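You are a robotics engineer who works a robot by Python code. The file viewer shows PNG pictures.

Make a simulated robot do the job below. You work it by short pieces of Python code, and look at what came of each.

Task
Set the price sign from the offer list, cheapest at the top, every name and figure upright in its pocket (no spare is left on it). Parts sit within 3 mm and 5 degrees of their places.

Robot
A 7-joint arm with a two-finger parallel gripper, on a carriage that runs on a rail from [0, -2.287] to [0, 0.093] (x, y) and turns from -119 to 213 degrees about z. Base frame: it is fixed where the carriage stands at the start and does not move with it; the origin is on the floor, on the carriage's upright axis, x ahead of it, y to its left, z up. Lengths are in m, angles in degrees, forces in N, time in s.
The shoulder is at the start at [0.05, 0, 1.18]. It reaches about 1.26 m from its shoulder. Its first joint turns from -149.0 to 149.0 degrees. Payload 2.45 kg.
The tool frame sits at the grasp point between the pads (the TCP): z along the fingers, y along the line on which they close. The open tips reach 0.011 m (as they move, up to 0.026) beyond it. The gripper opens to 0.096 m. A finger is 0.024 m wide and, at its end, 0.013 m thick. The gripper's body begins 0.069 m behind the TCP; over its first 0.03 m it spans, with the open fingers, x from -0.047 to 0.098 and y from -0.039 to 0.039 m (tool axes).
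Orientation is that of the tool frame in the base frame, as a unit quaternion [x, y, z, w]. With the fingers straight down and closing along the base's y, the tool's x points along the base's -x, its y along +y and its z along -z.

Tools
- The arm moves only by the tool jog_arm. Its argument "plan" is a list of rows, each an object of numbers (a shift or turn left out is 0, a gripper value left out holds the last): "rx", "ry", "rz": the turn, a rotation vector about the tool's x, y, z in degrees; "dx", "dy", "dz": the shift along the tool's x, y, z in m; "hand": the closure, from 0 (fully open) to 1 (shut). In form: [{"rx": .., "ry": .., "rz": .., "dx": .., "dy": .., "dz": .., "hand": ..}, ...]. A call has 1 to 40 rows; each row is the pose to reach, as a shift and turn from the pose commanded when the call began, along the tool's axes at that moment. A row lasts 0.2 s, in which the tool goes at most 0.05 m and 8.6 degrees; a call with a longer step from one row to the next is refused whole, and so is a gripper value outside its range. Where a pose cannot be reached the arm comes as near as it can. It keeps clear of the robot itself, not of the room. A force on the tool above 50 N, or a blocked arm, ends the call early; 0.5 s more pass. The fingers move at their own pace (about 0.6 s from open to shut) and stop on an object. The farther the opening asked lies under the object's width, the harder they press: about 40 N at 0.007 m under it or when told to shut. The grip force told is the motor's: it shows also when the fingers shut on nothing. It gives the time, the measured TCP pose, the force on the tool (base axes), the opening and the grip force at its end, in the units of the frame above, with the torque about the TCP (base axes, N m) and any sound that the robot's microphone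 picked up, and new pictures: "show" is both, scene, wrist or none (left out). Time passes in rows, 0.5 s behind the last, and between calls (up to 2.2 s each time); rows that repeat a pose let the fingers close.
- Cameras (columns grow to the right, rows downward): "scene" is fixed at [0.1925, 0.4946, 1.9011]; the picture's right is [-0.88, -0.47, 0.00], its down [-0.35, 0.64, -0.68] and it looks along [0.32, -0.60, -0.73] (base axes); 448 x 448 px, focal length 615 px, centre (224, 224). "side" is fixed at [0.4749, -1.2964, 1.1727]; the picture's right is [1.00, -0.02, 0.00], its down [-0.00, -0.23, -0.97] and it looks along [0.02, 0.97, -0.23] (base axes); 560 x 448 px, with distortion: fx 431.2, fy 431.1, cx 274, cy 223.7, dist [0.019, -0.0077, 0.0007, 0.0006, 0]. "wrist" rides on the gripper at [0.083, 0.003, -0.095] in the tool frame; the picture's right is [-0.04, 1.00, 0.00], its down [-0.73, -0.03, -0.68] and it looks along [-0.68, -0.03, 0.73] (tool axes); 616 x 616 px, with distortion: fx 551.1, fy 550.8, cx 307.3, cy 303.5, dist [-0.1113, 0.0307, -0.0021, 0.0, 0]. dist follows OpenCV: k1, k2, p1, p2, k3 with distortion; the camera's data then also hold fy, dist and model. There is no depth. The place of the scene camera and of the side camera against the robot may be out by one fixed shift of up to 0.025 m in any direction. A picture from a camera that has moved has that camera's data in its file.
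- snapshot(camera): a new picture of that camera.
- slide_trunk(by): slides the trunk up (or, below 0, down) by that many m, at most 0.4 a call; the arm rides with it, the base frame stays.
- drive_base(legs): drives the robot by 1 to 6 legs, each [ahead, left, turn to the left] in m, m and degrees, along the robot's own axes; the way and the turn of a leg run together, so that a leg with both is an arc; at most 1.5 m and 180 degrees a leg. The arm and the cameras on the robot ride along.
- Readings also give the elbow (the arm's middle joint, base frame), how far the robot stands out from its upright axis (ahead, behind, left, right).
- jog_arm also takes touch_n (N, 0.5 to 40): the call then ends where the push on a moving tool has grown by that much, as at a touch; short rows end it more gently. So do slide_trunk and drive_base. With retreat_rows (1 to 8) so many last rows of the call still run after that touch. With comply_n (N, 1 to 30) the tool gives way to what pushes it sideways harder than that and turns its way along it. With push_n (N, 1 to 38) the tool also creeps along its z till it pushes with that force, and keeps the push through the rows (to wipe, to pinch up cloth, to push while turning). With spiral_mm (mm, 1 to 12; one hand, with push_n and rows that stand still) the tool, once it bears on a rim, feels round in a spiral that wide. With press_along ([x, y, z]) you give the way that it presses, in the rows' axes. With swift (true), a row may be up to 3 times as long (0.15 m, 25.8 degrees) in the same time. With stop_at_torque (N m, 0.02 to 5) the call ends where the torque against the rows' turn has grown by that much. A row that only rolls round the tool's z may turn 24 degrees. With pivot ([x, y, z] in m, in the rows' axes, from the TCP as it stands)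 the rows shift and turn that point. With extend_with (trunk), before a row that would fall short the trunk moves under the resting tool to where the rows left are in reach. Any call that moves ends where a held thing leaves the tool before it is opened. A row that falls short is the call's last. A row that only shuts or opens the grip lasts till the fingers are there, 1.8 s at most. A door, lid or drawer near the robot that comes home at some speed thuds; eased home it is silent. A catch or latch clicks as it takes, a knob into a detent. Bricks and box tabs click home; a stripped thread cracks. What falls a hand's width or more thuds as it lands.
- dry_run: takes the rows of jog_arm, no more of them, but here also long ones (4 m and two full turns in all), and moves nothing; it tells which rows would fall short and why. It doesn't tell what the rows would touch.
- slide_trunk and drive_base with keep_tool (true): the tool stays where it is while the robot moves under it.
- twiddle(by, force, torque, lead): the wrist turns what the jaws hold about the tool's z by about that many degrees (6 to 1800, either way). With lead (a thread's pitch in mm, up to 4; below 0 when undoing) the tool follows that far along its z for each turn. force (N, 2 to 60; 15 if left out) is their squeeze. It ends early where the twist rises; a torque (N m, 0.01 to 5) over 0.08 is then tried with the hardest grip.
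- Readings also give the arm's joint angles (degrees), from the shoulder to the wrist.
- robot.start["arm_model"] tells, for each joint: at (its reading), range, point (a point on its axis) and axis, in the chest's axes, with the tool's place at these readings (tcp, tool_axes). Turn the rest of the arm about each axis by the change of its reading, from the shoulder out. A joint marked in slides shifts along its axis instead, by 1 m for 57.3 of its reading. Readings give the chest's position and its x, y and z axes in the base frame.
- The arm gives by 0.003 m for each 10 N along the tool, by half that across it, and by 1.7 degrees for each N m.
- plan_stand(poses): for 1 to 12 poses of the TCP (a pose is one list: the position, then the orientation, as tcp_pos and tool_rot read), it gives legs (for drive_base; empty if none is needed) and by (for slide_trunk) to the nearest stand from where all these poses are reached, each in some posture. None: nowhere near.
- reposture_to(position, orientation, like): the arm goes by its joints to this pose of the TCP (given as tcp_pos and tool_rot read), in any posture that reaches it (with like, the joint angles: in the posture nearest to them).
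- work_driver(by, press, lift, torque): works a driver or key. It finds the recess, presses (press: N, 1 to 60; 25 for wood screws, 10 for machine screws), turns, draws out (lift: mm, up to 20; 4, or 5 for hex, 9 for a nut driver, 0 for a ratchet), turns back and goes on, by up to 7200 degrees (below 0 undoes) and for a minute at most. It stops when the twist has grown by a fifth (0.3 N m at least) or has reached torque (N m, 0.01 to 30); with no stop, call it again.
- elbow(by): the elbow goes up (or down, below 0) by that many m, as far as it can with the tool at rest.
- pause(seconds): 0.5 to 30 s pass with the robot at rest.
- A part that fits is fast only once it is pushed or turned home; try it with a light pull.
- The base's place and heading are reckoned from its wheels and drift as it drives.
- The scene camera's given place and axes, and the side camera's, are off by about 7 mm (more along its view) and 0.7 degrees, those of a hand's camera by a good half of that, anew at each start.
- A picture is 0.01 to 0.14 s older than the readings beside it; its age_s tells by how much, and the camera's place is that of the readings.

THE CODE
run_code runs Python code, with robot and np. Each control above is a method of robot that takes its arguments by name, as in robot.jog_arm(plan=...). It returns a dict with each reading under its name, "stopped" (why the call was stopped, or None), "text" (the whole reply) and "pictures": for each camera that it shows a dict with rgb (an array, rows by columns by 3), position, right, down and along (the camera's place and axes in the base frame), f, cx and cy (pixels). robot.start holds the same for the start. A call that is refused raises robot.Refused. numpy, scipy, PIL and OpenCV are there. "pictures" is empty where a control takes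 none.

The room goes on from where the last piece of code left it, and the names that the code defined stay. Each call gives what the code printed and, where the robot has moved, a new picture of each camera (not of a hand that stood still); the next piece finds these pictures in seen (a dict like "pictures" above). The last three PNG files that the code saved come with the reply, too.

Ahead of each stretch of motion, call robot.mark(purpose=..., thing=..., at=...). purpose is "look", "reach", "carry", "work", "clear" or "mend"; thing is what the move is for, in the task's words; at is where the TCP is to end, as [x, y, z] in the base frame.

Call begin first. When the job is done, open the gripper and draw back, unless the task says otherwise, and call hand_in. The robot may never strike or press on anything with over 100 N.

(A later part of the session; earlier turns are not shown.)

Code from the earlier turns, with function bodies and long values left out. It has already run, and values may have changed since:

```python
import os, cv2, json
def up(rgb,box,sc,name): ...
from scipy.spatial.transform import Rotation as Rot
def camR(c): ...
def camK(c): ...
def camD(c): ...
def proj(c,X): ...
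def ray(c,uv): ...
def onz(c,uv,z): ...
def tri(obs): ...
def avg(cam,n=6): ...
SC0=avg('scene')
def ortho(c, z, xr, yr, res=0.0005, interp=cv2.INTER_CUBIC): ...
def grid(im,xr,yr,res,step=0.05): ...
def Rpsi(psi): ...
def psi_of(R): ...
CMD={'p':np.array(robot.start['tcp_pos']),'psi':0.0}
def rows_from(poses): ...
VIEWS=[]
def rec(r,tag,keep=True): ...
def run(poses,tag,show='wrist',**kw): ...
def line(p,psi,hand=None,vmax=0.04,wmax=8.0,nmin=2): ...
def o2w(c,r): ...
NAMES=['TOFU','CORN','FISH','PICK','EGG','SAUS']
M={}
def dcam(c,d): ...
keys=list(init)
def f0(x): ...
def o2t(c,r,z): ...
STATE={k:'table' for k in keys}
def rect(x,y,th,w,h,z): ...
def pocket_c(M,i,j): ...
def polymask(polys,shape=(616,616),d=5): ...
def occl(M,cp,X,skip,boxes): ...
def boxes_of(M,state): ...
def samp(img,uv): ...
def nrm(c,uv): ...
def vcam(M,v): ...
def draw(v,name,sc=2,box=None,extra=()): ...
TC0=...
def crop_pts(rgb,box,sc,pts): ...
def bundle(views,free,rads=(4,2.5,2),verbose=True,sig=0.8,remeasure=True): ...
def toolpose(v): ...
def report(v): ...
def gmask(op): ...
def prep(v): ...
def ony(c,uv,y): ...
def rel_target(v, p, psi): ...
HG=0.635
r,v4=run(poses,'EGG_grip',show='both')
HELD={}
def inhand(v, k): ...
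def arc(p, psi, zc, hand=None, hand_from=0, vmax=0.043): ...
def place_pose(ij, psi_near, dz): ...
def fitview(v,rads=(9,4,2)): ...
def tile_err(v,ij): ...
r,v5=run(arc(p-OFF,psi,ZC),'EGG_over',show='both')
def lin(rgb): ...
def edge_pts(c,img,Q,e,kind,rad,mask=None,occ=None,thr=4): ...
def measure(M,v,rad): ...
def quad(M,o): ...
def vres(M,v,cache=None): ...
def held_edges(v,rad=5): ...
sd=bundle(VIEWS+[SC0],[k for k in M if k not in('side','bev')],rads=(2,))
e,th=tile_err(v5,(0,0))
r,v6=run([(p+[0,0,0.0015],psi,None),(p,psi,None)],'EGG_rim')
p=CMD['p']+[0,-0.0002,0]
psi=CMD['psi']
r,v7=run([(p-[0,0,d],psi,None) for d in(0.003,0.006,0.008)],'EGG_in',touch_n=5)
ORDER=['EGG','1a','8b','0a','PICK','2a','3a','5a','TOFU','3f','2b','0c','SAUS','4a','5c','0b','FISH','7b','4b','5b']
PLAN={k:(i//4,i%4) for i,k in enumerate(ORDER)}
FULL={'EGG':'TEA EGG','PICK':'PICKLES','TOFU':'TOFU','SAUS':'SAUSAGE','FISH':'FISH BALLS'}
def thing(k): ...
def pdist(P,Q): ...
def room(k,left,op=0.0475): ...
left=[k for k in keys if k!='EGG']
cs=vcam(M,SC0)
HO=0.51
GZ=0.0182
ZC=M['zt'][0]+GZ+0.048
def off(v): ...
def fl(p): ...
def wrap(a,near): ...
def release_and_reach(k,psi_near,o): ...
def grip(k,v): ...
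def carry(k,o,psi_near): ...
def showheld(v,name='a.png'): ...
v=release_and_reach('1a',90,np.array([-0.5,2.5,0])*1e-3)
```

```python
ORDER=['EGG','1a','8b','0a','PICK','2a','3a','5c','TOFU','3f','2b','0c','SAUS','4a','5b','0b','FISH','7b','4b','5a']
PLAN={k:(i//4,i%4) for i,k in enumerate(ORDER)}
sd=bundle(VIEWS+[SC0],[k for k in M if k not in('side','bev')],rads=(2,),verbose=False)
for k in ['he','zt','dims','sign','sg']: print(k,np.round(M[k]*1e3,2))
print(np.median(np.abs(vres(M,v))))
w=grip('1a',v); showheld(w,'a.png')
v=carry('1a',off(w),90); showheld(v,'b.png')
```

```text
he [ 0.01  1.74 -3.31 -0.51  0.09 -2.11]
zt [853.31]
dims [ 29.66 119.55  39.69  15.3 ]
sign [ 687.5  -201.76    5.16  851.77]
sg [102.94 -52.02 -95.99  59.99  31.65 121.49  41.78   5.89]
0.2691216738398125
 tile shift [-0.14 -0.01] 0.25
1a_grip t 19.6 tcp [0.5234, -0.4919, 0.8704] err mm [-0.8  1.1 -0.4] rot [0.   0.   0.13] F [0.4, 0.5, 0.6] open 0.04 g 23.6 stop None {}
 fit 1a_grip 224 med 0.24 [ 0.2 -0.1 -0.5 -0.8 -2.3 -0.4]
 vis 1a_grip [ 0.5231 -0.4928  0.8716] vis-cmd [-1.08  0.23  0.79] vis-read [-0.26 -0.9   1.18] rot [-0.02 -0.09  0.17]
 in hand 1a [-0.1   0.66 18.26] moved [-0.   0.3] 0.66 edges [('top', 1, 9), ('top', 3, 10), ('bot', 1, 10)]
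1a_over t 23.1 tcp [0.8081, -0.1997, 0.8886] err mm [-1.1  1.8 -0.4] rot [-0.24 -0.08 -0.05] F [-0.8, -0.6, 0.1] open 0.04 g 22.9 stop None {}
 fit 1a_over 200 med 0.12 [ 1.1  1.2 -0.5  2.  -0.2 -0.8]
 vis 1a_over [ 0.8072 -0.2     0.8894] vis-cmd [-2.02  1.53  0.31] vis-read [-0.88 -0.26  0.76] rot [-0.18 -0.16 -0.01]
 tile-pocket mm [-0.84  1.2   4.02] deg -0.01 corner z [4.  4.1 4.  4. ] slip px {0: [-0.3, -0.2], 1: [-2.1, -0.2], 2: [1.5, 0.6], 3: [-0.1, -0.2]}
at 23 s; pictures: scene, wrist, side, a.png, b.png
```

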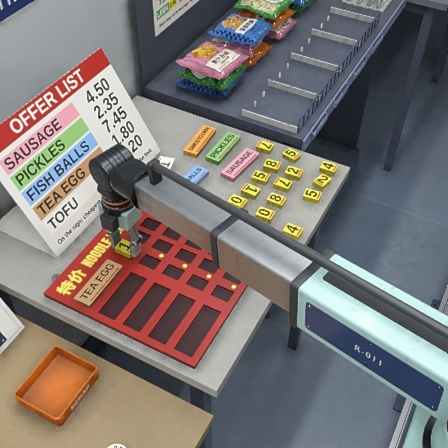

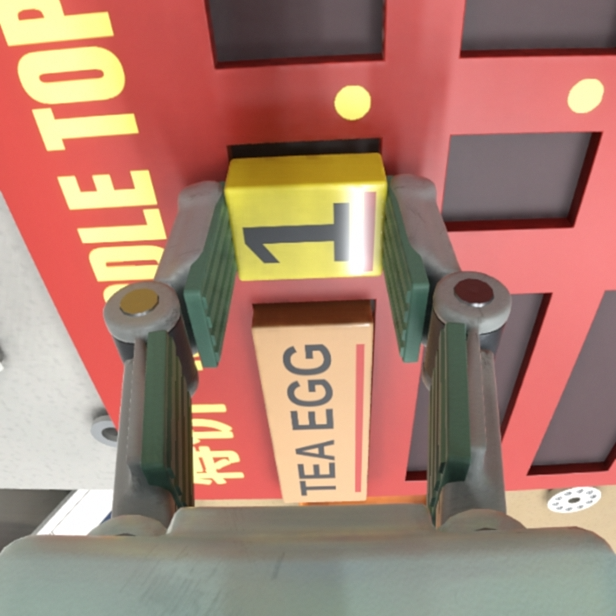

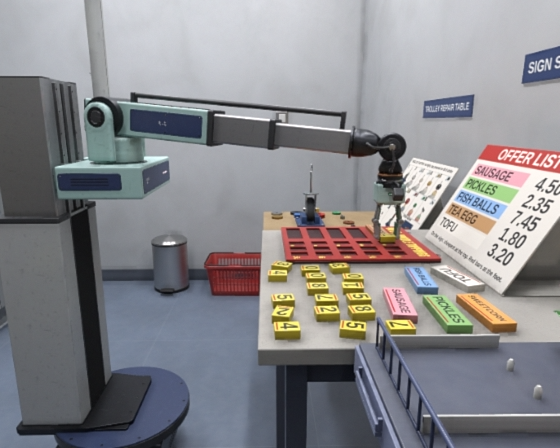

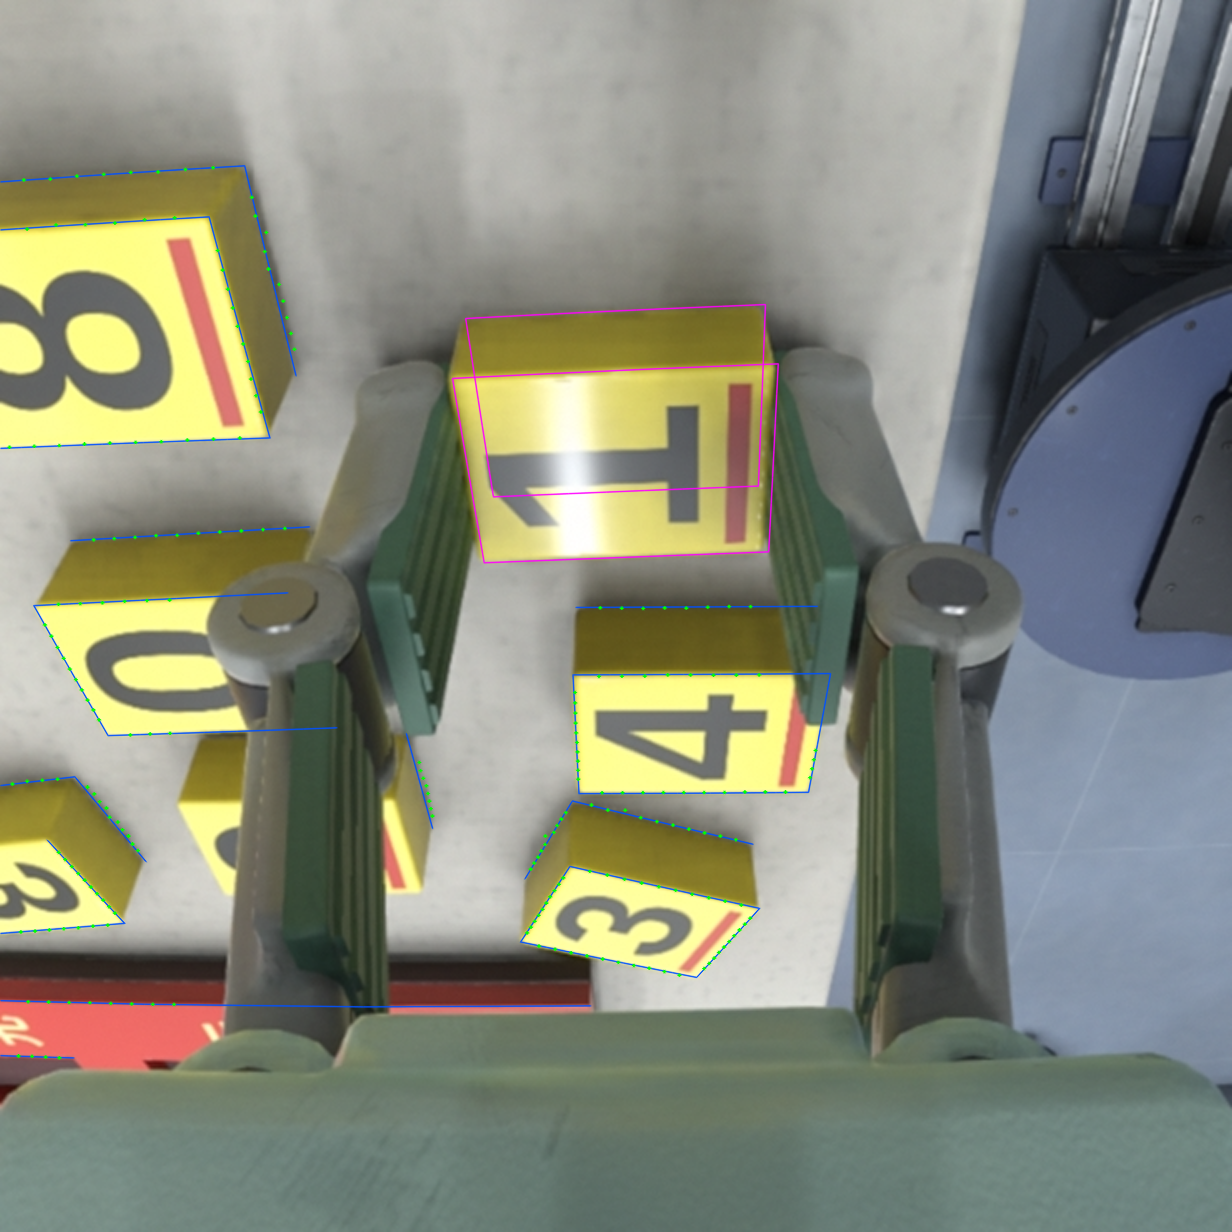

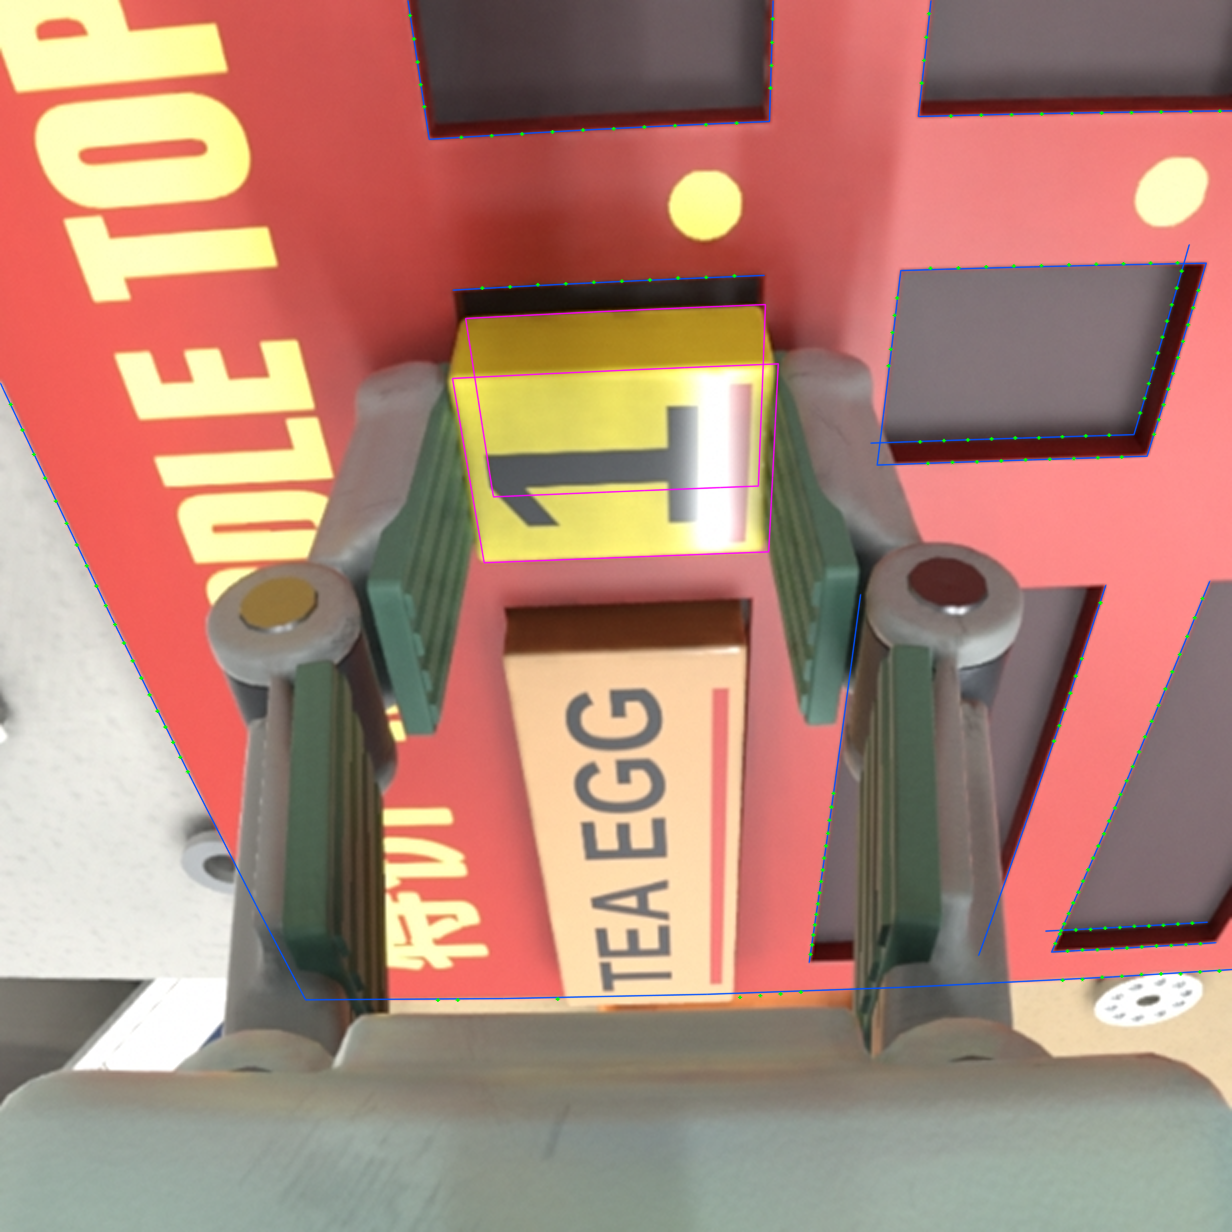

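```python
_inhand=inhand
def yaw_in(Q): u=Q[0]+Q[1]-Q[2]-Q[3]; return np.arctan2(u[1],u[0])
def pads():
    global Y0,YAW0
    v4['mask']=gmask(v4['open']); _inhand(v4,'EGG'); Y0=HELD['top'].mean(0)[1]; YAW0=yaw_in(HELD['top']); print(Y0,np.degrees(YAW0)); HELD.clear()
def inhand(v,k):
    _inhand(v,k)
    if k not in NAMES:
        c=HELD['top'].mean(0); a=(YAW0-yaw_in(HELD['top'])+np.pi/2)%np.pi-np.pi/2; assert abs(a)<0.03,a
        R=Rot.from_euler('z',a*0.7).as_matrix()
        for n in('top','bot'): HELD[n]=(HELD[n]-c)@R.T+[c[0],Y0,c[2]]
        HELD['ref']=held_edges(v)
pads(); w['mask']=gmask(w['open']); inhand(w,'1a')
def insert(k,v):
    ij=PLAN[k]; e,th=tile_err(v,ij); n=0
    assert np.abs(e[:2]).max()<0.005 and abs(th)<2 and e[2]>0.001
    if np.abs(e[:2]).max()>0.0007:
        p=CMD['p']-e+[0,0,0.0016]; psi=CMD['psi']-th
        r,v=run([(p+[0,0,min(0.001,max(0,e[2]-0.0016)/2)],psi,None),(p,psi,None)],k+'_rim'); fitview(v); report(v); e,th=tile_err(v,ij)
    p=CMD['p']-e; psi=CMD['psi']-(th if abs(th)>0.15 else 0)
    zs=([e[2]*0.6] if e[2]>0.0028 else [])+[min(0.0008,e[2]/2),-0.0015,-0.0045,-0.0068]
    r,v=run([(p+[0,0,z],psi,None) for z in zs],k+'_in',touch_n=6); fitview(v); report(v); e,th=tile_err(v,ij)
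    assert e[2]<-0.0048 and np.abs(e[:2]).max()<0.0015, 'not seated'
    return v
v=insert('1a',v)
```

```text
in hand EGG [ 0.18 -0.11 18.82] moved [0.9 0.1] 0.17 edges [('top', 0, 16), ('top', 2, 15), ('top', 3, 10)]
-0.00011030836663914086 -89.76651955845124
 in hand 1a [-0.1   0.66 18.26] moved [-0.   0.3] 0.66 edges [('top', 1, 9), ('top', 3, 10), ('bot', 1, 10)]
 tile-pocket mm [-0.08  1.19  4.03] deg -0.69 corner z [4.  4.1 4.  4. ] slip px {0: [-0.6, -0.1], 1: [-2.0, -0.1], 2: [1.5, 0.6], 3: [-0.0, -0.6]}
1a_rim t 24.0 tcp [0.8092, -0.2001, 0.8871] err mm [-0.1  2.6  0.5] rot [-0.16 -0.   -0.25] F [-0.1, -0.2, -0.3] open 0.04 g 23.0 stop None {}
 fit 1a_rim 198 med 0.11 [-0.1 -1.9  0.5  1.2 -0.3 -0.4]
 vis 1a_rim [ 0.8076 -0.2009  0.8874] vis-cmd [-1.75  1.82  0.79] vis-read [-1.63 -0.76  0.31] rot [-0.19 -0.19 -0.17]
 tile-pocket mm [0.28 0.28 2.08] deg -0.16 corner z [2.1 2.2 2.1 2. ] slip px {0: [-0.7, -0.1], 1: [-2.1, -0.2], 2: [1.1, 0.5], 3: [0.1, -0.6]}
1a_in t 25.2 tcp [0.8075, -0.2018, 0.8803] err mm [-1.5  1.2  2.6] rot [-0.08 -0.24  0.08] F [0.5, 0.4, 3.6] open 0.04 g 23.2 stop None {}
 fit 1a_in 197 med 0.11 [ 0.7 -0.  -1.4 -0.6  1.4 -0.8]
 vis 1a_in [ 0.8075 -0.2016  0.8798] vis-cmd [-1.54  1.39  2.08] vis-read [-0.01  0.23 -0.48] rot [-0.15 -0.12  0.13]
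 tile-pocket mm [ 0.16 -0.41 -5.51] deg 0.3 corner z [-5.5 -5.5 -5.5 -5.6] slip px {0: [-0.5, -0.2], 1: [-2.2, 0.2], 2: [1.0, 0.4], 3: [0.1, -0.6]}
at 25 s; pictures: scene, wrist, side
```

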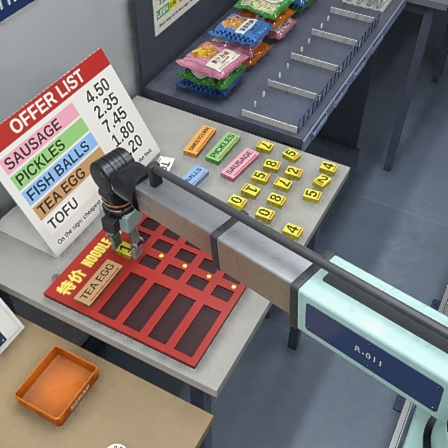

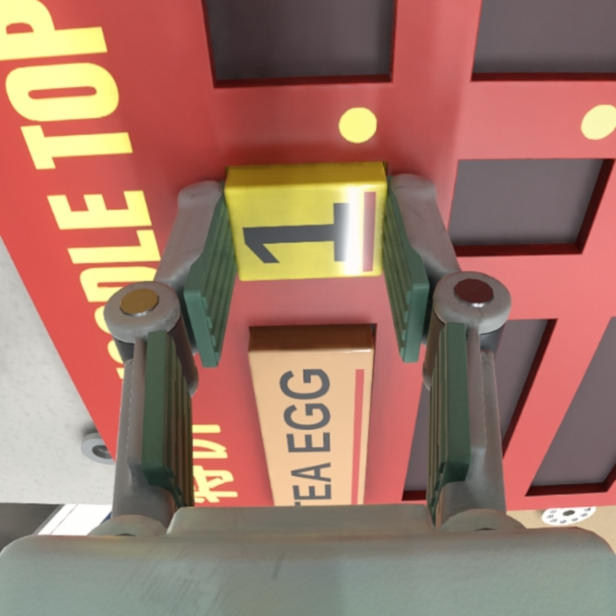

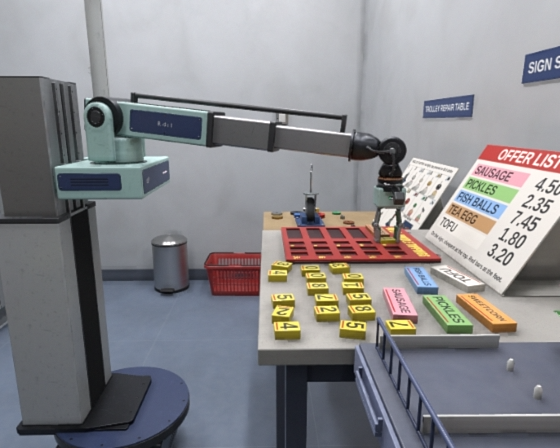

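```python
def lastoff():
    return off([x for x in VIEWS if x['tag'].endswith(('_over','_rim'))][-1])
def cycle(k,pick_near=90,place_near=90):
    global v,w
    v=release_and_reach(k,pick_near,lastoff())
    w=grip(k,v)
    v=carry(k,off(w),place_near)
    v=insert(k,v)
cycle('8b')
```

```text
let go 0.047 [0.2, -0.1, 0.1] None
8b_hov t 29.7 tcp [0.5875, -0.514, 0.8865] err mm [-1.5  1.9 -0. ] rot [-0.08 -0.08 -0.09] F [0.3, -0.9, 0.7] open 0.047 g 0.1 stop None {}
 fit 8b_hov 376 med 0.25 [-0.4 -0.3 -0.2 -0.8 -0.4 -1.3]
 vis 8b_hov [ 0.5875 -0.5145  0.8866] vis-cmd [-1.49  1.37  0.08] vis-read [ 0.01 -0.53  0.1 ] rot [ 0.06 -0.08  0.07]
 tile shift [0.42 0.06] 0.15
8b_grip t 31.5 tcp [0.5878, -0.5139, 0.8712] err mm [-1.4  1.5 -0.2] rot [-0.08 -0.08 -0.17] F [-0.4, -0.9, 0.5] open 0.04 g 23.8 stop None {}
 fit 8b_grip 265 med 0.19 [-1.8 -0.3 -0.9  0.3  0.3  0.6]
 vis 8b_grip [ 0.5883 -0.514   0.8723] vis-cmd [-0.85  1.4   0.88] vis-read [ 0.51 -0.09  1.11] rot [ 0.06 -0.04  0.  ]
 in hand 8b [-0.4   0.66 19.  ] moved [-0.   0.4] 0.31 edges [('top', 1, 9), ('top', 3, 10), ('bot', 1, 10)]
8b_over t 34.6 tcp [0.8079, -0.2537, 0.8906] err mm [-0.6  1.2  0.9] rot [-0.08 -0.08 -0.35] F [-0.7, -0.3, 0.2] open 0.04 g 23.1 stop None {}
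 fit 8b_over 240 med 0.09 [ 0.  -0.8 -0.   1.2 -0.9 -0.4]
 vis 8b_over [ 0.8058 -0.254   0.8905] vis-cmd [-2.7   0.91  0.82] vis-read [-2.1  -0.34 -0.09] rot [ 0.05 -0.09 -0.16]
 tile-pocket mm [-1.8  -0.46  4.44] deg -0.16 corner z [4.5 4.5 4.4 4.4] slip px {0: [-0.3, -0.4], 1: [-2.1, -1.1], 2: [1.3, 0.6], 3: [-0.2, -0.2]}
 tile-pocket mm [-1.8  -0.46  4.44] deg -0.16 corner z [4.5 4.5 4.4 4.4] slip px {0: [-0.3, -0.4], 1: [-2.1, -1.1], 2: [1.3, 0.6], 3: [-0.2, -0.2]}
8b_rim t 35.2 tcp [0.8071, -0.2538, 0.8882] err mm [-3.2  0.7  1.3] rot [ 0.08 -0.08  0.14] F [-0.1, 0.1, -0.3] open 0.04 g 23.5 stop None {}
 fit 8b_rim 253 med 0.1 [ 0.6 -0.3  0.7  1.  -1.1  1.5]
 vis 8b_rim [ 0.8082 -0.2541  0.8882] vis-cmd [-2.14  0.44  1.31] vis-read [ 1.06 -0.25 -0.04] rot [ 0.04 -0.11  0.15]
 tile-pocket mm [ 0.57 -0.48  2.09] deg 0.31 corner z [2.1 2.1 2.1 2.1] slip px {0: [-0.3, -0.3], 1: [-2.1, -1.1], 2: [0.9, 0.5], 3: [-0.4, -0.1]}
8b_in t 36.3 tcp [0.8105, -0.2526, 0.8807] err mm [0.8 1.4 2.7] rot [ 0.   -0.16 -0.19] F [-0.8, -1.2, 4.1] open 0.04 g 23.6 stop None {}
 fit 8b_in 212 med 0.09 [-0.2 -1.1 -0.6  0.4  0.8  0.1]
 vis 8b_in [ 0.8084 -0.2531  0.8806] vis-cmd [-1.38  0.92  2.61] vis-read [-2.15 -0.49 -0.13] rot [ 0.01 -0.17 -0.02]
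 tile-pocket mm [ 0.8   0.47 -5.5 ] deg -0.17 corner z [-5.5 -5.4 -5.5 -5.6] slip px {0: [-0.4, -0.3], 1: [-2.2, -0.9], 2: [1.2, 0.6], 3: [-0.2, -0.1]}
at 36 s; pictures: scene, wrist, side
```

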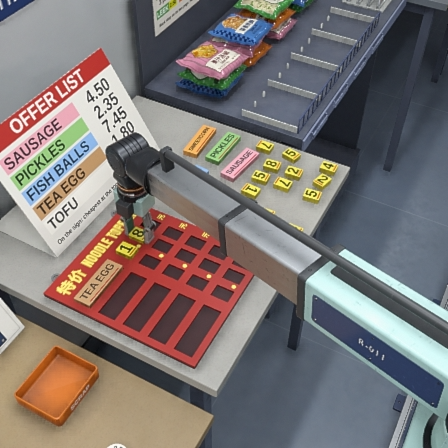

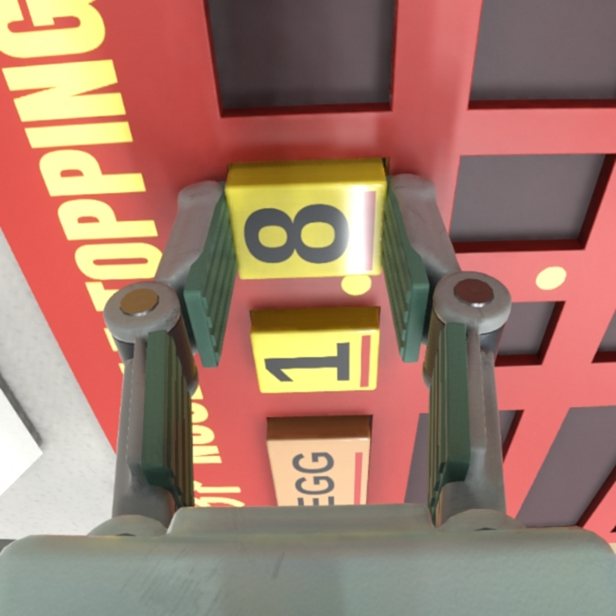

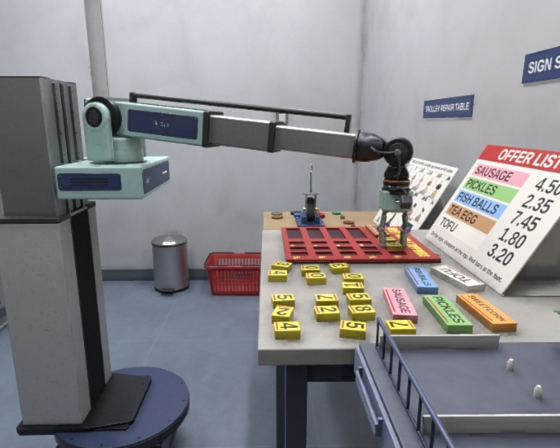

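```python
cycle('0a')
```

```text
let go 0.0472 [0.4, -1.3, 0.1] None
0a_hov t 40.3 tcp [0.6688, -0.4624, 0.8865] err mm [-0.3  0.4  0.5] rot [0.17 0.16 0.18] F [-0.9, -0.2, -0.1] open 0.0472 g 0.0 stop None {}
 fit 0a_hov 411 med 0.15 [-0.3 -0.6  1.4  1.  -0.7  2.2]
 vis 0a_hov [ 0.6682 -0.4623  0.8872] vis-cmd [-0.83  0.55  1.17] vis-read [-0.57  0.11  0.67] rot [0.21 0.04 0.24]
 tile shift [-0.13  0.07] 0.08
0a_grip t 42.1 tcp [0.6686, -0.461, 0.8713] err mm [1.  1.9 1. ] rot [ 0.33  0.16 -0.15] F [-0.3, -1.2, 0.2] open 0.0398 g 23.4 stop None {}
 fit 0a_grip 234 med 0.19 [-0.9 -0.7  0.4 -1.1  1.3  0.4]
 vis 0a_grip [ 0.6666 -0.4613  0.8713] vis-cmd [-1.    1.61  0.91] vis-read [-1.99 -0.28 -0.05] rot [ 0.24  0.04 -0.15]
 in hand 0a [ 0.75 -0.24 17.93] moved [0.  0.4] -0.4 edges [('top', 1, 8), ('top', 3, 10), ('bot', 1, 10)]
0a_over t 44.7 tcp [0.8076, -0.2986, 0.89] err mm [-1.2 -0.7  1.4] rot [ 0.   -0.32 -0.14] F [0.6, 0.5, -0.9] open 0.0398 g 23.4 stop None {}
 fit 0a_over 245 med 0.1 [-0.5 -0.2 -0.1  0.1 -0.2  0.9]
 vis 0a_over [ 0.8067 -0.2973  0.8905] vis-cmd [-2.1   0.67  1.94] vis-read [-0.85  1.34  0.55] rot [ 0.03 -0.25 -0.11]
 tile-pocket mm [-0.96 -0.92  5.54] deg -0.11 corner z [5.6 5.7 5.5 5.4] slip px {0: [-0.1, -0.0], 1: [-0.6, -2.3], 2: [0.5, 0.4], 3: [-0.4, -0.1]}
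 tile-pocket mm [-0.96 -0.92  5.54] deg -0.11 corner z [5.6 5.7 5.5 5.4] slip px {0: [-0.1, -0.0], 1: [-0.6, -2.3], 2: [0.5, 0.4], 3: [-0.4, -0.1]}
0a_rim t 45.5 tcp [0.8093, -0.2974, 0.8855] err mm [-0.5 -0.4  0.8] rot [ 0.   -0.32 -0.25] F [0.2, -0.1, -0.3] open 0.0398 g 22.6 stop None {}
 fit 0a_rim 222 med 0.11 [ 0.4 -0.4 -1.  -1.   0.8  1.1]
 vis 0a_rim [ 0.8085 -0.2964  0.886 ] vis-cmd [-1.26  0.63  1.33] vis-read [-0.75  1.02  0.5 ] rot [-0.01 -0.21 -0.21]
 tile-pocket mm [ 0.82 -0.06  0.99] deg -0.1 corner z [1.  1.1 1.  0.8] slip px {0: [-0.1, -0.0], 1: [-0.7, -2.2], 2: [0.6, 0.4], 3: [-0.3, -0.1]}
0a_in t 46.5 tcp [0.8073, -0.2965, 0.879] err mm [-1.7  0.4  2.1] rot [ 0.   -0.16 -0.25] F [0.2, 0.1, 2.6] open 0.0398 g 23.2 stop None {}
 fit 0a_in 201 med 0.1 [-0.6  0.5 -0.6  0.2 -1.2 -1.2]
 vis 0a_in [ 0.8073 -0.2959  0.8798] vis-cmd [-1.69  1.03  2.93] vis-read [-0.    0.58  0.8 ] rot [ 0.01 -0.16 -0.21]
 tile-pocket mm [-0.46  0.41 -5.21] deg -0.1 corner z [-5.2 -5.1 -5.2 -5.3] slip px {0: [-0.1, 0.0], 1: [-0.4, -2.4], 2: [0.6, 0.4], 3: [-0.3, -0.1]}
at 47 s; pictures: scene, wrist, side
```

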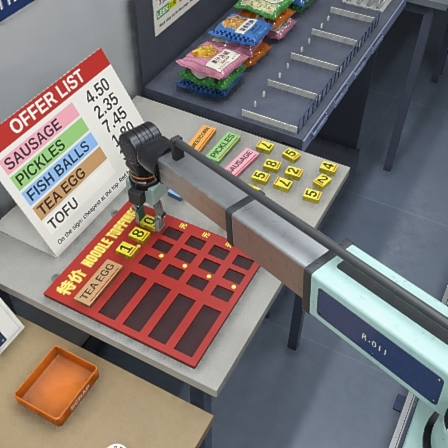

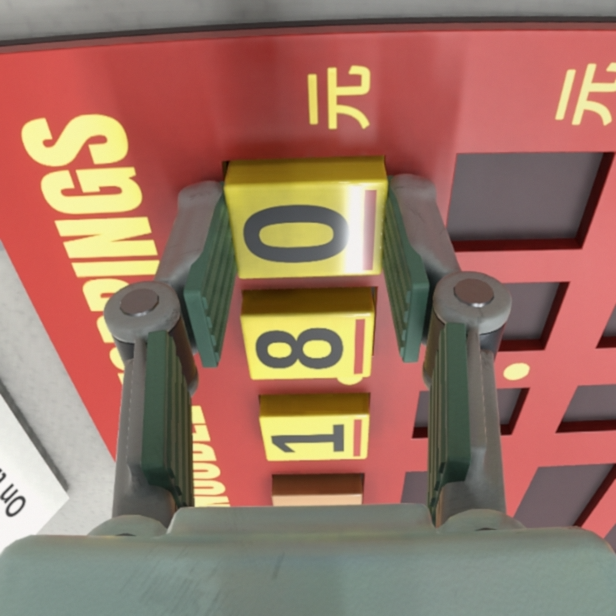

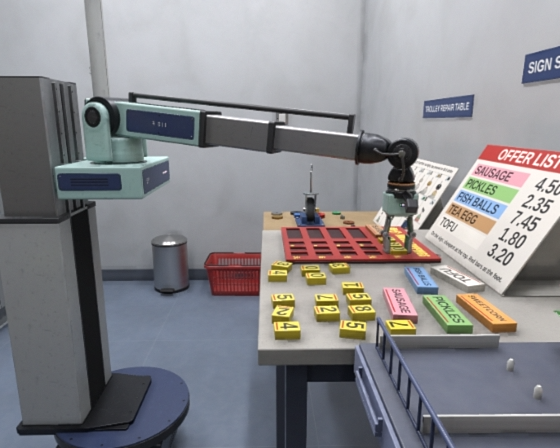

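```python
def meanoff(suf,n=4): return np.mean([off(x) for x in VIEWS if x['tag'].endswith(suf)][-n:],0)
def tile_err(v,ij,quiet=False):
    p,R=toolpose(v); Q=HELD['bot']@R.T+p; u=(Q[0]+Q[1]-Q[2]-Q[3]); th=np.degrees(np.arctan2(u[1],u[0])-M['sign'][2])
    e=Q.mean(0)-pocket_c(M,*ij)
    if not quiet:
        he=held_edges(v); print(' >> tile-pocket mm',np.round(e*1e3,2),'deg',np.round(th,2),'slip px',{k:round(float(np.mean(he[k]-HELD['ref'][k])),1) for k in he if k in HELD['ref']})
    return e,th
def insert(k,v):
    ij=PLAN[k]; e,th=tile_err(v,ij,True)
    assert np.abs(e[:2]).max()<0.005 and abs(th)<2 and e[2]>0.001
    e[:2]+=np.clip(0.4*(meanoff(('_rim','_over'),6)-off(v))[:2],-0.0005,0.0005); 
    if np.abs(e[:2]).max()>0.0005 or k in NAMES:
        p=CMD['p']-e+[0,0,0.0018]; psi=CMD['psi']-th*0.7
        r,v=run([(p+[0,0,min(0.001,max(0,e[2]-0.0018)/2)],psi,None),(p,psi,None)],k+'_rim'); fitview(v); report(v); e,th=tile_err(v,ij); e[:2]*=0.7
    p=CMD['p']-e; psi=CMD['psi']-0.5*th
    zs=([e[2]*0.6] if e[2]>0.0028 else [])+[min(0.0008,e[2]/2),-0.0015,-0.0045,-0.0068]
    r,v=run([(p+[0,0,z],psi,None) for z in zs],k+'_in',touch_n=6); fitview(v); report(v); e,th=tile_err(v,ij)
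    assert e[2]<-0.0046 and np.abs(e[:2]).max()<0.0015, 'not seated'
    return v
def cycle(k,pick_near=90,place_near=90):
    global v,w
    v=release_and_reach(k,pick_near,meanoff(('_hov','_grip')))
    w=grip(k,v)
    v=carry(k,meanoff(('_rim','_over')),place_near)
    v=insert(k,v)
def refit(n=None,extra=()):
    vs=[x for x in VIEWS if 'meas' in x]; vs=vs[-n:] if n else vs+[SC0]
    for k,s in STATE.items():
        if isinstance(s,tuple) and 'P'+k not in M: M['P'+k]=np.zeros(3)
    return vs
v=release_and_reach('PICK',90,meanoff(('_hov','_grip')))
w=grip('PICK',v); showheld(w,'a.png')
v=carry('PICK',meanoff(('_rim','_over')),90); showheld(v,'b.png')
```

```text
let go 0.0472 [0.2, 0.4, 2.6] None
PICK_hov t 50.4 tcp [0.7937, -0.6249, 0.8876] err mm [-0.7  1.6  1. ] rot [ 0.16 -0.16  0.19] F [-0.2, -0.6, 0.1] open 0.0472 g 0.1 stop None {}
 fit PICK_hov 278 med 0.48 [-0.1 -0.8 -0.7 -0.5 -2.6  2.4]
 vis PICK_hov [ 0.7929 -0.6247  0.887 ] vis-cmd [-1.49  1.8   0.48] vis-read [-0.82  0.15 -0.57] rot [ 0.29 -0.3   0.14]
 tile shift [ 0.23 -0.27] -0.21
PICK_grip t 52.1 tcp [0.7935, -0.6261, 0.8735] err mm [-1.6  1.3  2.5] rot [ 0.08 -0.08  0.07] F [0.1, -0.5, 0.3] open 0.0399 g 23.7 stop None {}
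 fit PICK_grip 156 med 0.56 [-0.5  0.   0.2 -2.3 -2.3  1.6]
 vis PICK_grip [ 0.7937 -0.6257  0.8714] vis-cmd [-1.4   1.71  0.35] vis-read [ 0.16  0.42 -2.11] rot [ 0.27 -0.27  0.04]
 in hand PICK [-0.07 -0.08 18.07] moved [0.3 0.1] 0.04 edges [('top', 0, 17), ('top', 2, 15), ('top', 3, 10)]
PICK_over t 56.2 tcp [0.7485, -0.0986, 0.8884] err mm [-0.5  0.6  0.1] rot [0.16 0.16 0.01] F [0.1, -0.8, -0.1] open 0.0399 g 23.2 stop None {}
 fit PICK_over 69 med 0.1 [ 0.6 -0.8  0.6  0.5 -0.1 -0. ]
 vis PICK_over [ 0.7476 -0.0982  0.8884] vis-cmd [-1.45  0.92  0.12] vis-read [-0.94  0.35  0.02] rot [ 0.09  0.18 -0.01]
 >> tile-pocket mm [0.5  0.31 3.27] deg -0.01 slip px {0: -0.8, 2: -0.9, 3: -0.0}
at 56 s; pictures: scene, wrist, side, a.png, b.png
```

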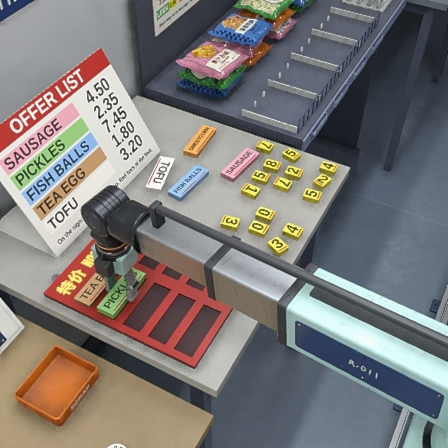

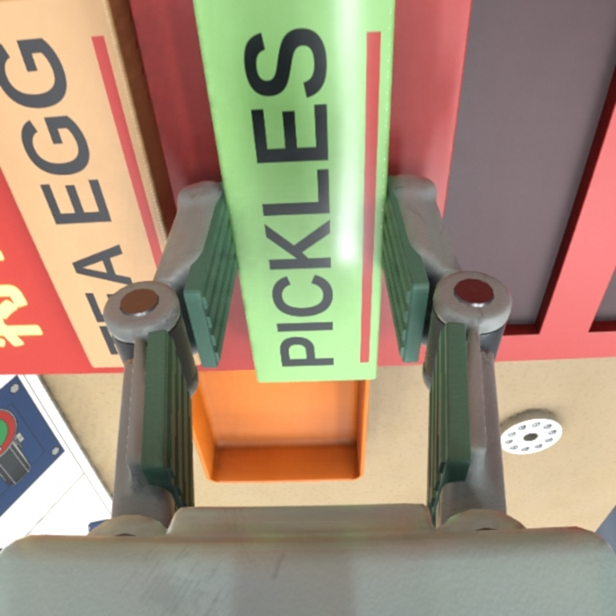

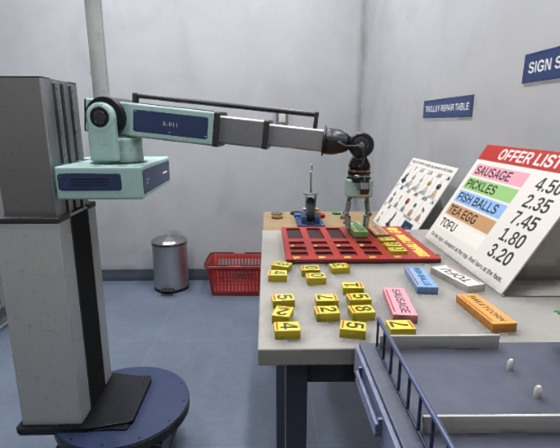

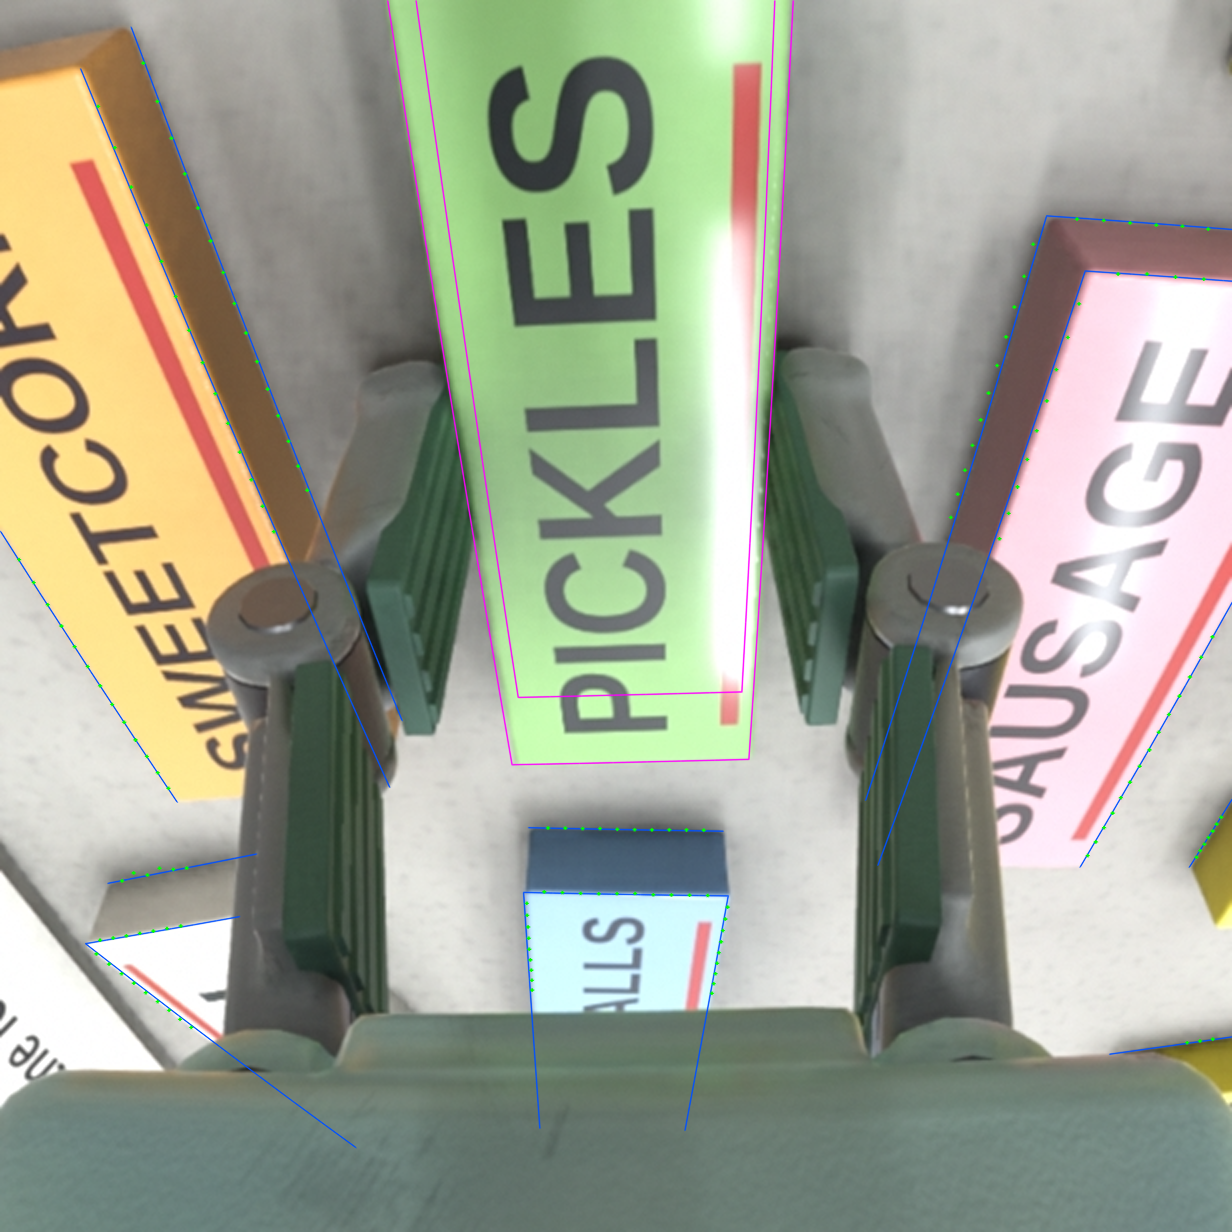

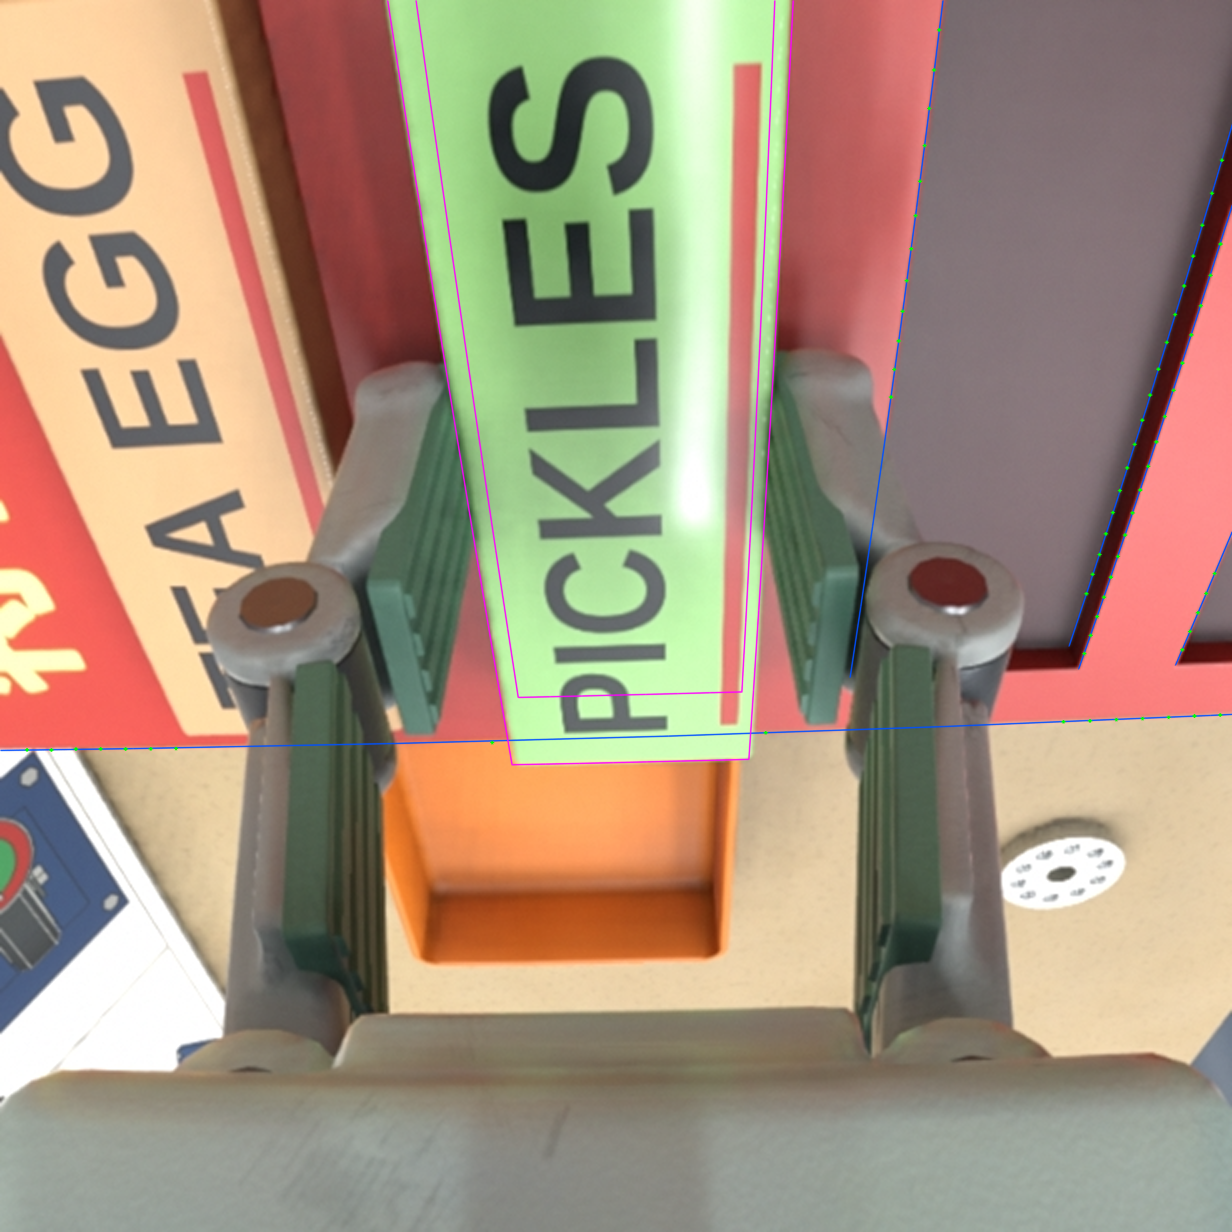

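```python
GZ=0.0187
def insert(k,v):
    ij=PLAN[k]; e,th=tile_err(v,ij,True)
    assert np.abs(e[:2]).max()<0.005 and abs(th)<2 and e[2]>0.001
    e[:2]+=np.clip(0.4*(meanoff(('_rim','_over'),6)-off(v))[:2],-0.0005,0.0005); 
    if np.abs(e[:2]).max()>0.0005 or (k in NAMES and abs(th)>0.25):
        p=CMD['p']-e+[0,0,0.0018]; psi=CMD['psi']-th*0.7
        r,v=run([(p+[0,0,min(0.001,max(0,e[2]-0.0018)/2)],psi,None),(p,psi,None)],k+'_rim'); fitview(v); report(v); e,th=tile_err(v,ij); e[:2]*=0.7
    p=CMD['p']-e; psi=CMD['psi']-0.5*th
    zs=([e[2]*0.6] if e[2]>0.0028 else [])+[min(0.0008,e[2]/2),-0.0015,-0.0045,-0.0066]
    r,v=run([(p+[0,0,z],psi,None) for z in zs],k+'_in',touch_n=6); fitview(v); report(v); e,th=tile_err(v,ij)
    assert e[2]<-0.0046 and np.abs(e[:2]).max()<0.0015, 'not seated'
    return v
v=insert('PICK',v)
```

```text
PICK_in t 57.5 tcp [0.7486, -0.0987, 0.8795] err mm [-0.1  0.8  1.1] rot [0.16 0.16 0.  ] F [0.1, -0.3, 2.2] open 0.0399 g 23.6 stop None {}
 fit PICK_in 70 med 0.09 [ 1.1  0.7  0.2 -0.5  0.3  0.6]
 vis PICK_in [ 0.7467 -0.0989  0.88  ] vis-cmd [-1.94  0.59  1.53] vis-read [-1.86 -0.19  0.45] rot [ 0.21  0.14 -0.04]
 >> tile-pocket mm [-0.29 -0.25 -5.19] deg -0.03 slip px {0: -0.7, 2: -0.8, 3: 0.1}
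at 57 s; pictures: scene, wrist, side
```

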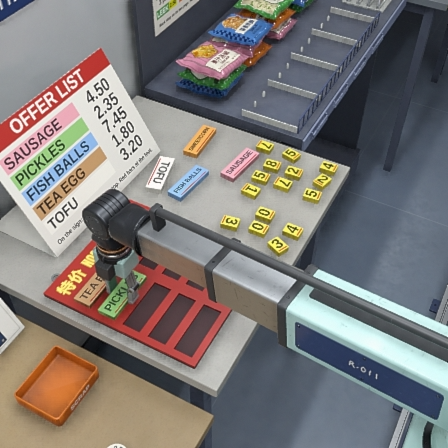

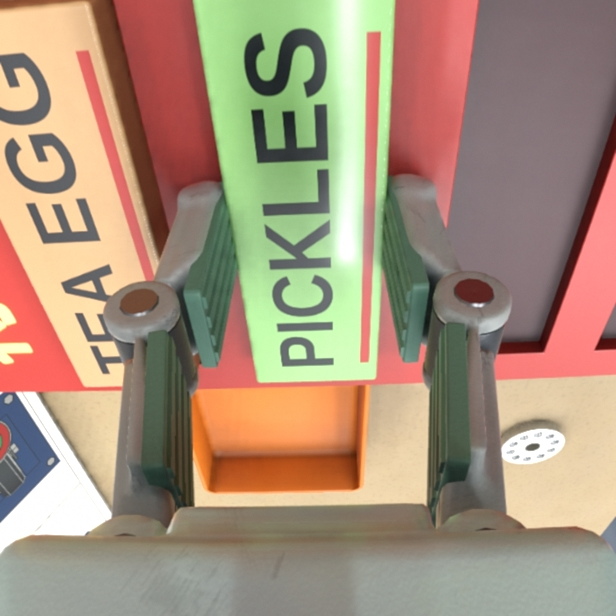

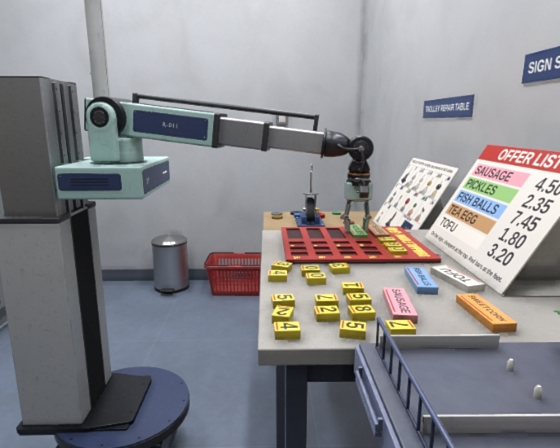

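```python
def grip(k,v,bias=0.0):
    old=M['T'+k].copy(); near=sorted({m[0][1] for m in v['meas'] if m[0][0]=='top' and sum(q[0]==m[0] for q in v['meas'])>=3}|{k})
    bundle([v],['T'+n for n in near],rads=(6,2),verbose=False); T=M['T'+k]
    print(' tile shift',np.round((T-old)[:2]*1e3,2),np.round(np.degrees(T-old)[2],2),'room',room(k,[n for n in STATE if STATE[n]=='table'])); assert np.linalg.norm((T-old)[:2])<0.0018
    ps=90+np.degrees(T[2]); ps=CMD['psi']+((ps-CMD['psi']+90)%180-90)
    p,psi=rel_target(v,(T[0]+bias*np.cos(T[2]),T[1]+bias*np.sin(T[2]),M['zt'][0]+GZ),ps); assert np.linalg.norm((p-CMD['p'])[:2])<0.005
    r,w=run([(p+[0,0,0.0105],psi,None),(p+[0,0,0.0055],psi,None),(p+[0,0,0.0015],psi,None),(p,psi,None),(p,psi,HG)],k+'_grip',touch_n=8)
    assert r['stopped'] is None and 0.038<r['opening']<0.0415 and r['gripper_force']>10
    prep(w); w['state'][k]='hand'
    t=dcam(TC0,M['he']); hw=0.061 if k in NAMES else 0.016
    m0=w['mask']; w['mask']=m0|polymask([cv2.convexHull(proj(t,[[a,b,c] for a in np.linspace(-hw,hw,5) for b in(-.021,.021) for c in(GZ-.001,GZ+.016)]).round().astype(np.int32))[:,0]],d=3)
    bundle([w],['V'+w['tag']],rads=(9,4,2)); w['mask']=m0; report(w); inhand(w,k); STATE[k]='hand'; return w
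def cycle(k,pick_near=90,place_near=90,bias=0.0):
    global v,w
    v=release_and_reach(k,pick_near,meanoff(('_hov','_grip')))
    w=grip(k,v,bias)
    v=carry(k,meanoff(('_rim','_over')),place_near)
    v=insert(k,v)
cycle('2a',bias=-0.0007)
```

```text
let go 0.0467 [-0.2, 0.0, -0.6] None
2a_hov t 62.2 tcp [0.5914, -0.6255, 0.8873] err mm [-0.6  0.9  0.7] rot [-0.16 -0.17 -0.14] F [0.0, -0.1, -0.1] open 0.0467 g 0.1 stop None {}
 fit 2a_hov 296 med 0.31 [-0.7  0.2  0.2 -0.4  1.4 -0.4]
 vis 2a_hov [ 0.591 -0.625  0.887] vis-cmd [-0.97  1.33  0.4 ] vis-read [-0.4   0.47 -0.31] rot [-0.01 -0.09 -0.1 ]
 tile shift [-0.14 -0.05] 0.18 room [(2.8, '8a'), (18.4, '2b')]
2a_grip t 63.9 tcp [0.5904, -0.6259, 0.8732] err mm [-0.5  0.5  1.6] rot [ 0.08 -0.08  0.06] F [0.1, 0.7, 0.1] open 0.0402 g 23.6 stop None {}
 fit 2a_grip 207 med 0.24 [-0.6 -1.2 -0.3  1.  -0.9 -0.2]
 vis 2a_grip [ 0.5902 -0.6254  0.8722] vis-cmd [-0.77  1.02  0.6 ] vis-read [-0.24  0.54 -0.99] rot [ 0.01 -0.08  0.08]
 in hand 2a [-0.3  -0.49 18.89] moved [ 0. -0.] 0.95 edges [('top', 1, 9), ('top', 3, 10), ('bot', 1, 10)]
2a_over t 67.7 tcp [0.7494, -0.2021, 0.89] err mm [0.3 0.3 0.7] rot [-0.    0.16  0.1 ] F [0.3, 0.6, 0.3] open 0.0402 g 23.0 stop None {}
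 fit 2a_over 193 med 0.14 [0.5 0.  0.3 1.  0.5 0.6]
 vis 2a_over [ 0.7483 -0.2008  0.8902] vis-cmd [-0.84  1.57  0.92] vis-read [-1.1   1.25  0.21] rot [0.06 0.03 0.11]
 >> tile-pocket mm [0.88 0.94 4.24] deg 0.11 slip px {0: -0.3, 1: -1.0, 2: -0.2, 3: 0.0}
2a_rim t 68.6 tcp [0.7475, -0.2016, 0.8871] err mm [-1.1  1.5  0.3] rot [-0.    0.16  0.17] F [-0.1, 0.2, 0.1] open 0.0402 g 23.3 stop None {}
 fit 2a_rim 191 med 0.12 [-1.1 -0.1  0.3 -0.   0.7 -0.8]
 vis 2a_rim [ 0.748  -0.2021  0.8874] vis-cmd [-0.67  1.    0.56] vis-read [ 0.45 -0.48  0.31] rot [0.07 0.05 0.19]
 >> tile-pocket mm [ 0.52 -0.28  1.45] deg 0.12 slip px {0: -0.3, 1: -1.1, 2: -0.2, 3: 0.0}
2a_in t 69.7 tcp [0.7475, -0.2018, 0.8804] err mm [-0.8  1.1  1.6] rot [0.   0.   0.15] F [1.6, 0.4, -0.5] open 0.0402 g 22.8 stop None {}
 fit 2a_in 189 med 0.12 [ 1.  -0.2 -1.1  0.8  0.2 -0.3]
 vis 2a_in [ 0.7469 -0.2015  0.8803] vis-cmd [-1.31  1.38  1.54] vis-read [-0.56  0.3  -0.06] rot [0.1  0.02 0.22]
 >> tile-pocket mm [-0.47  0.32 -5.63] deg 0.08 slip px {0: -0.3, 1: -0.9, 2: -0.2, 3: 0.1}
at 70 s; pictures: scene, wrist, side
```

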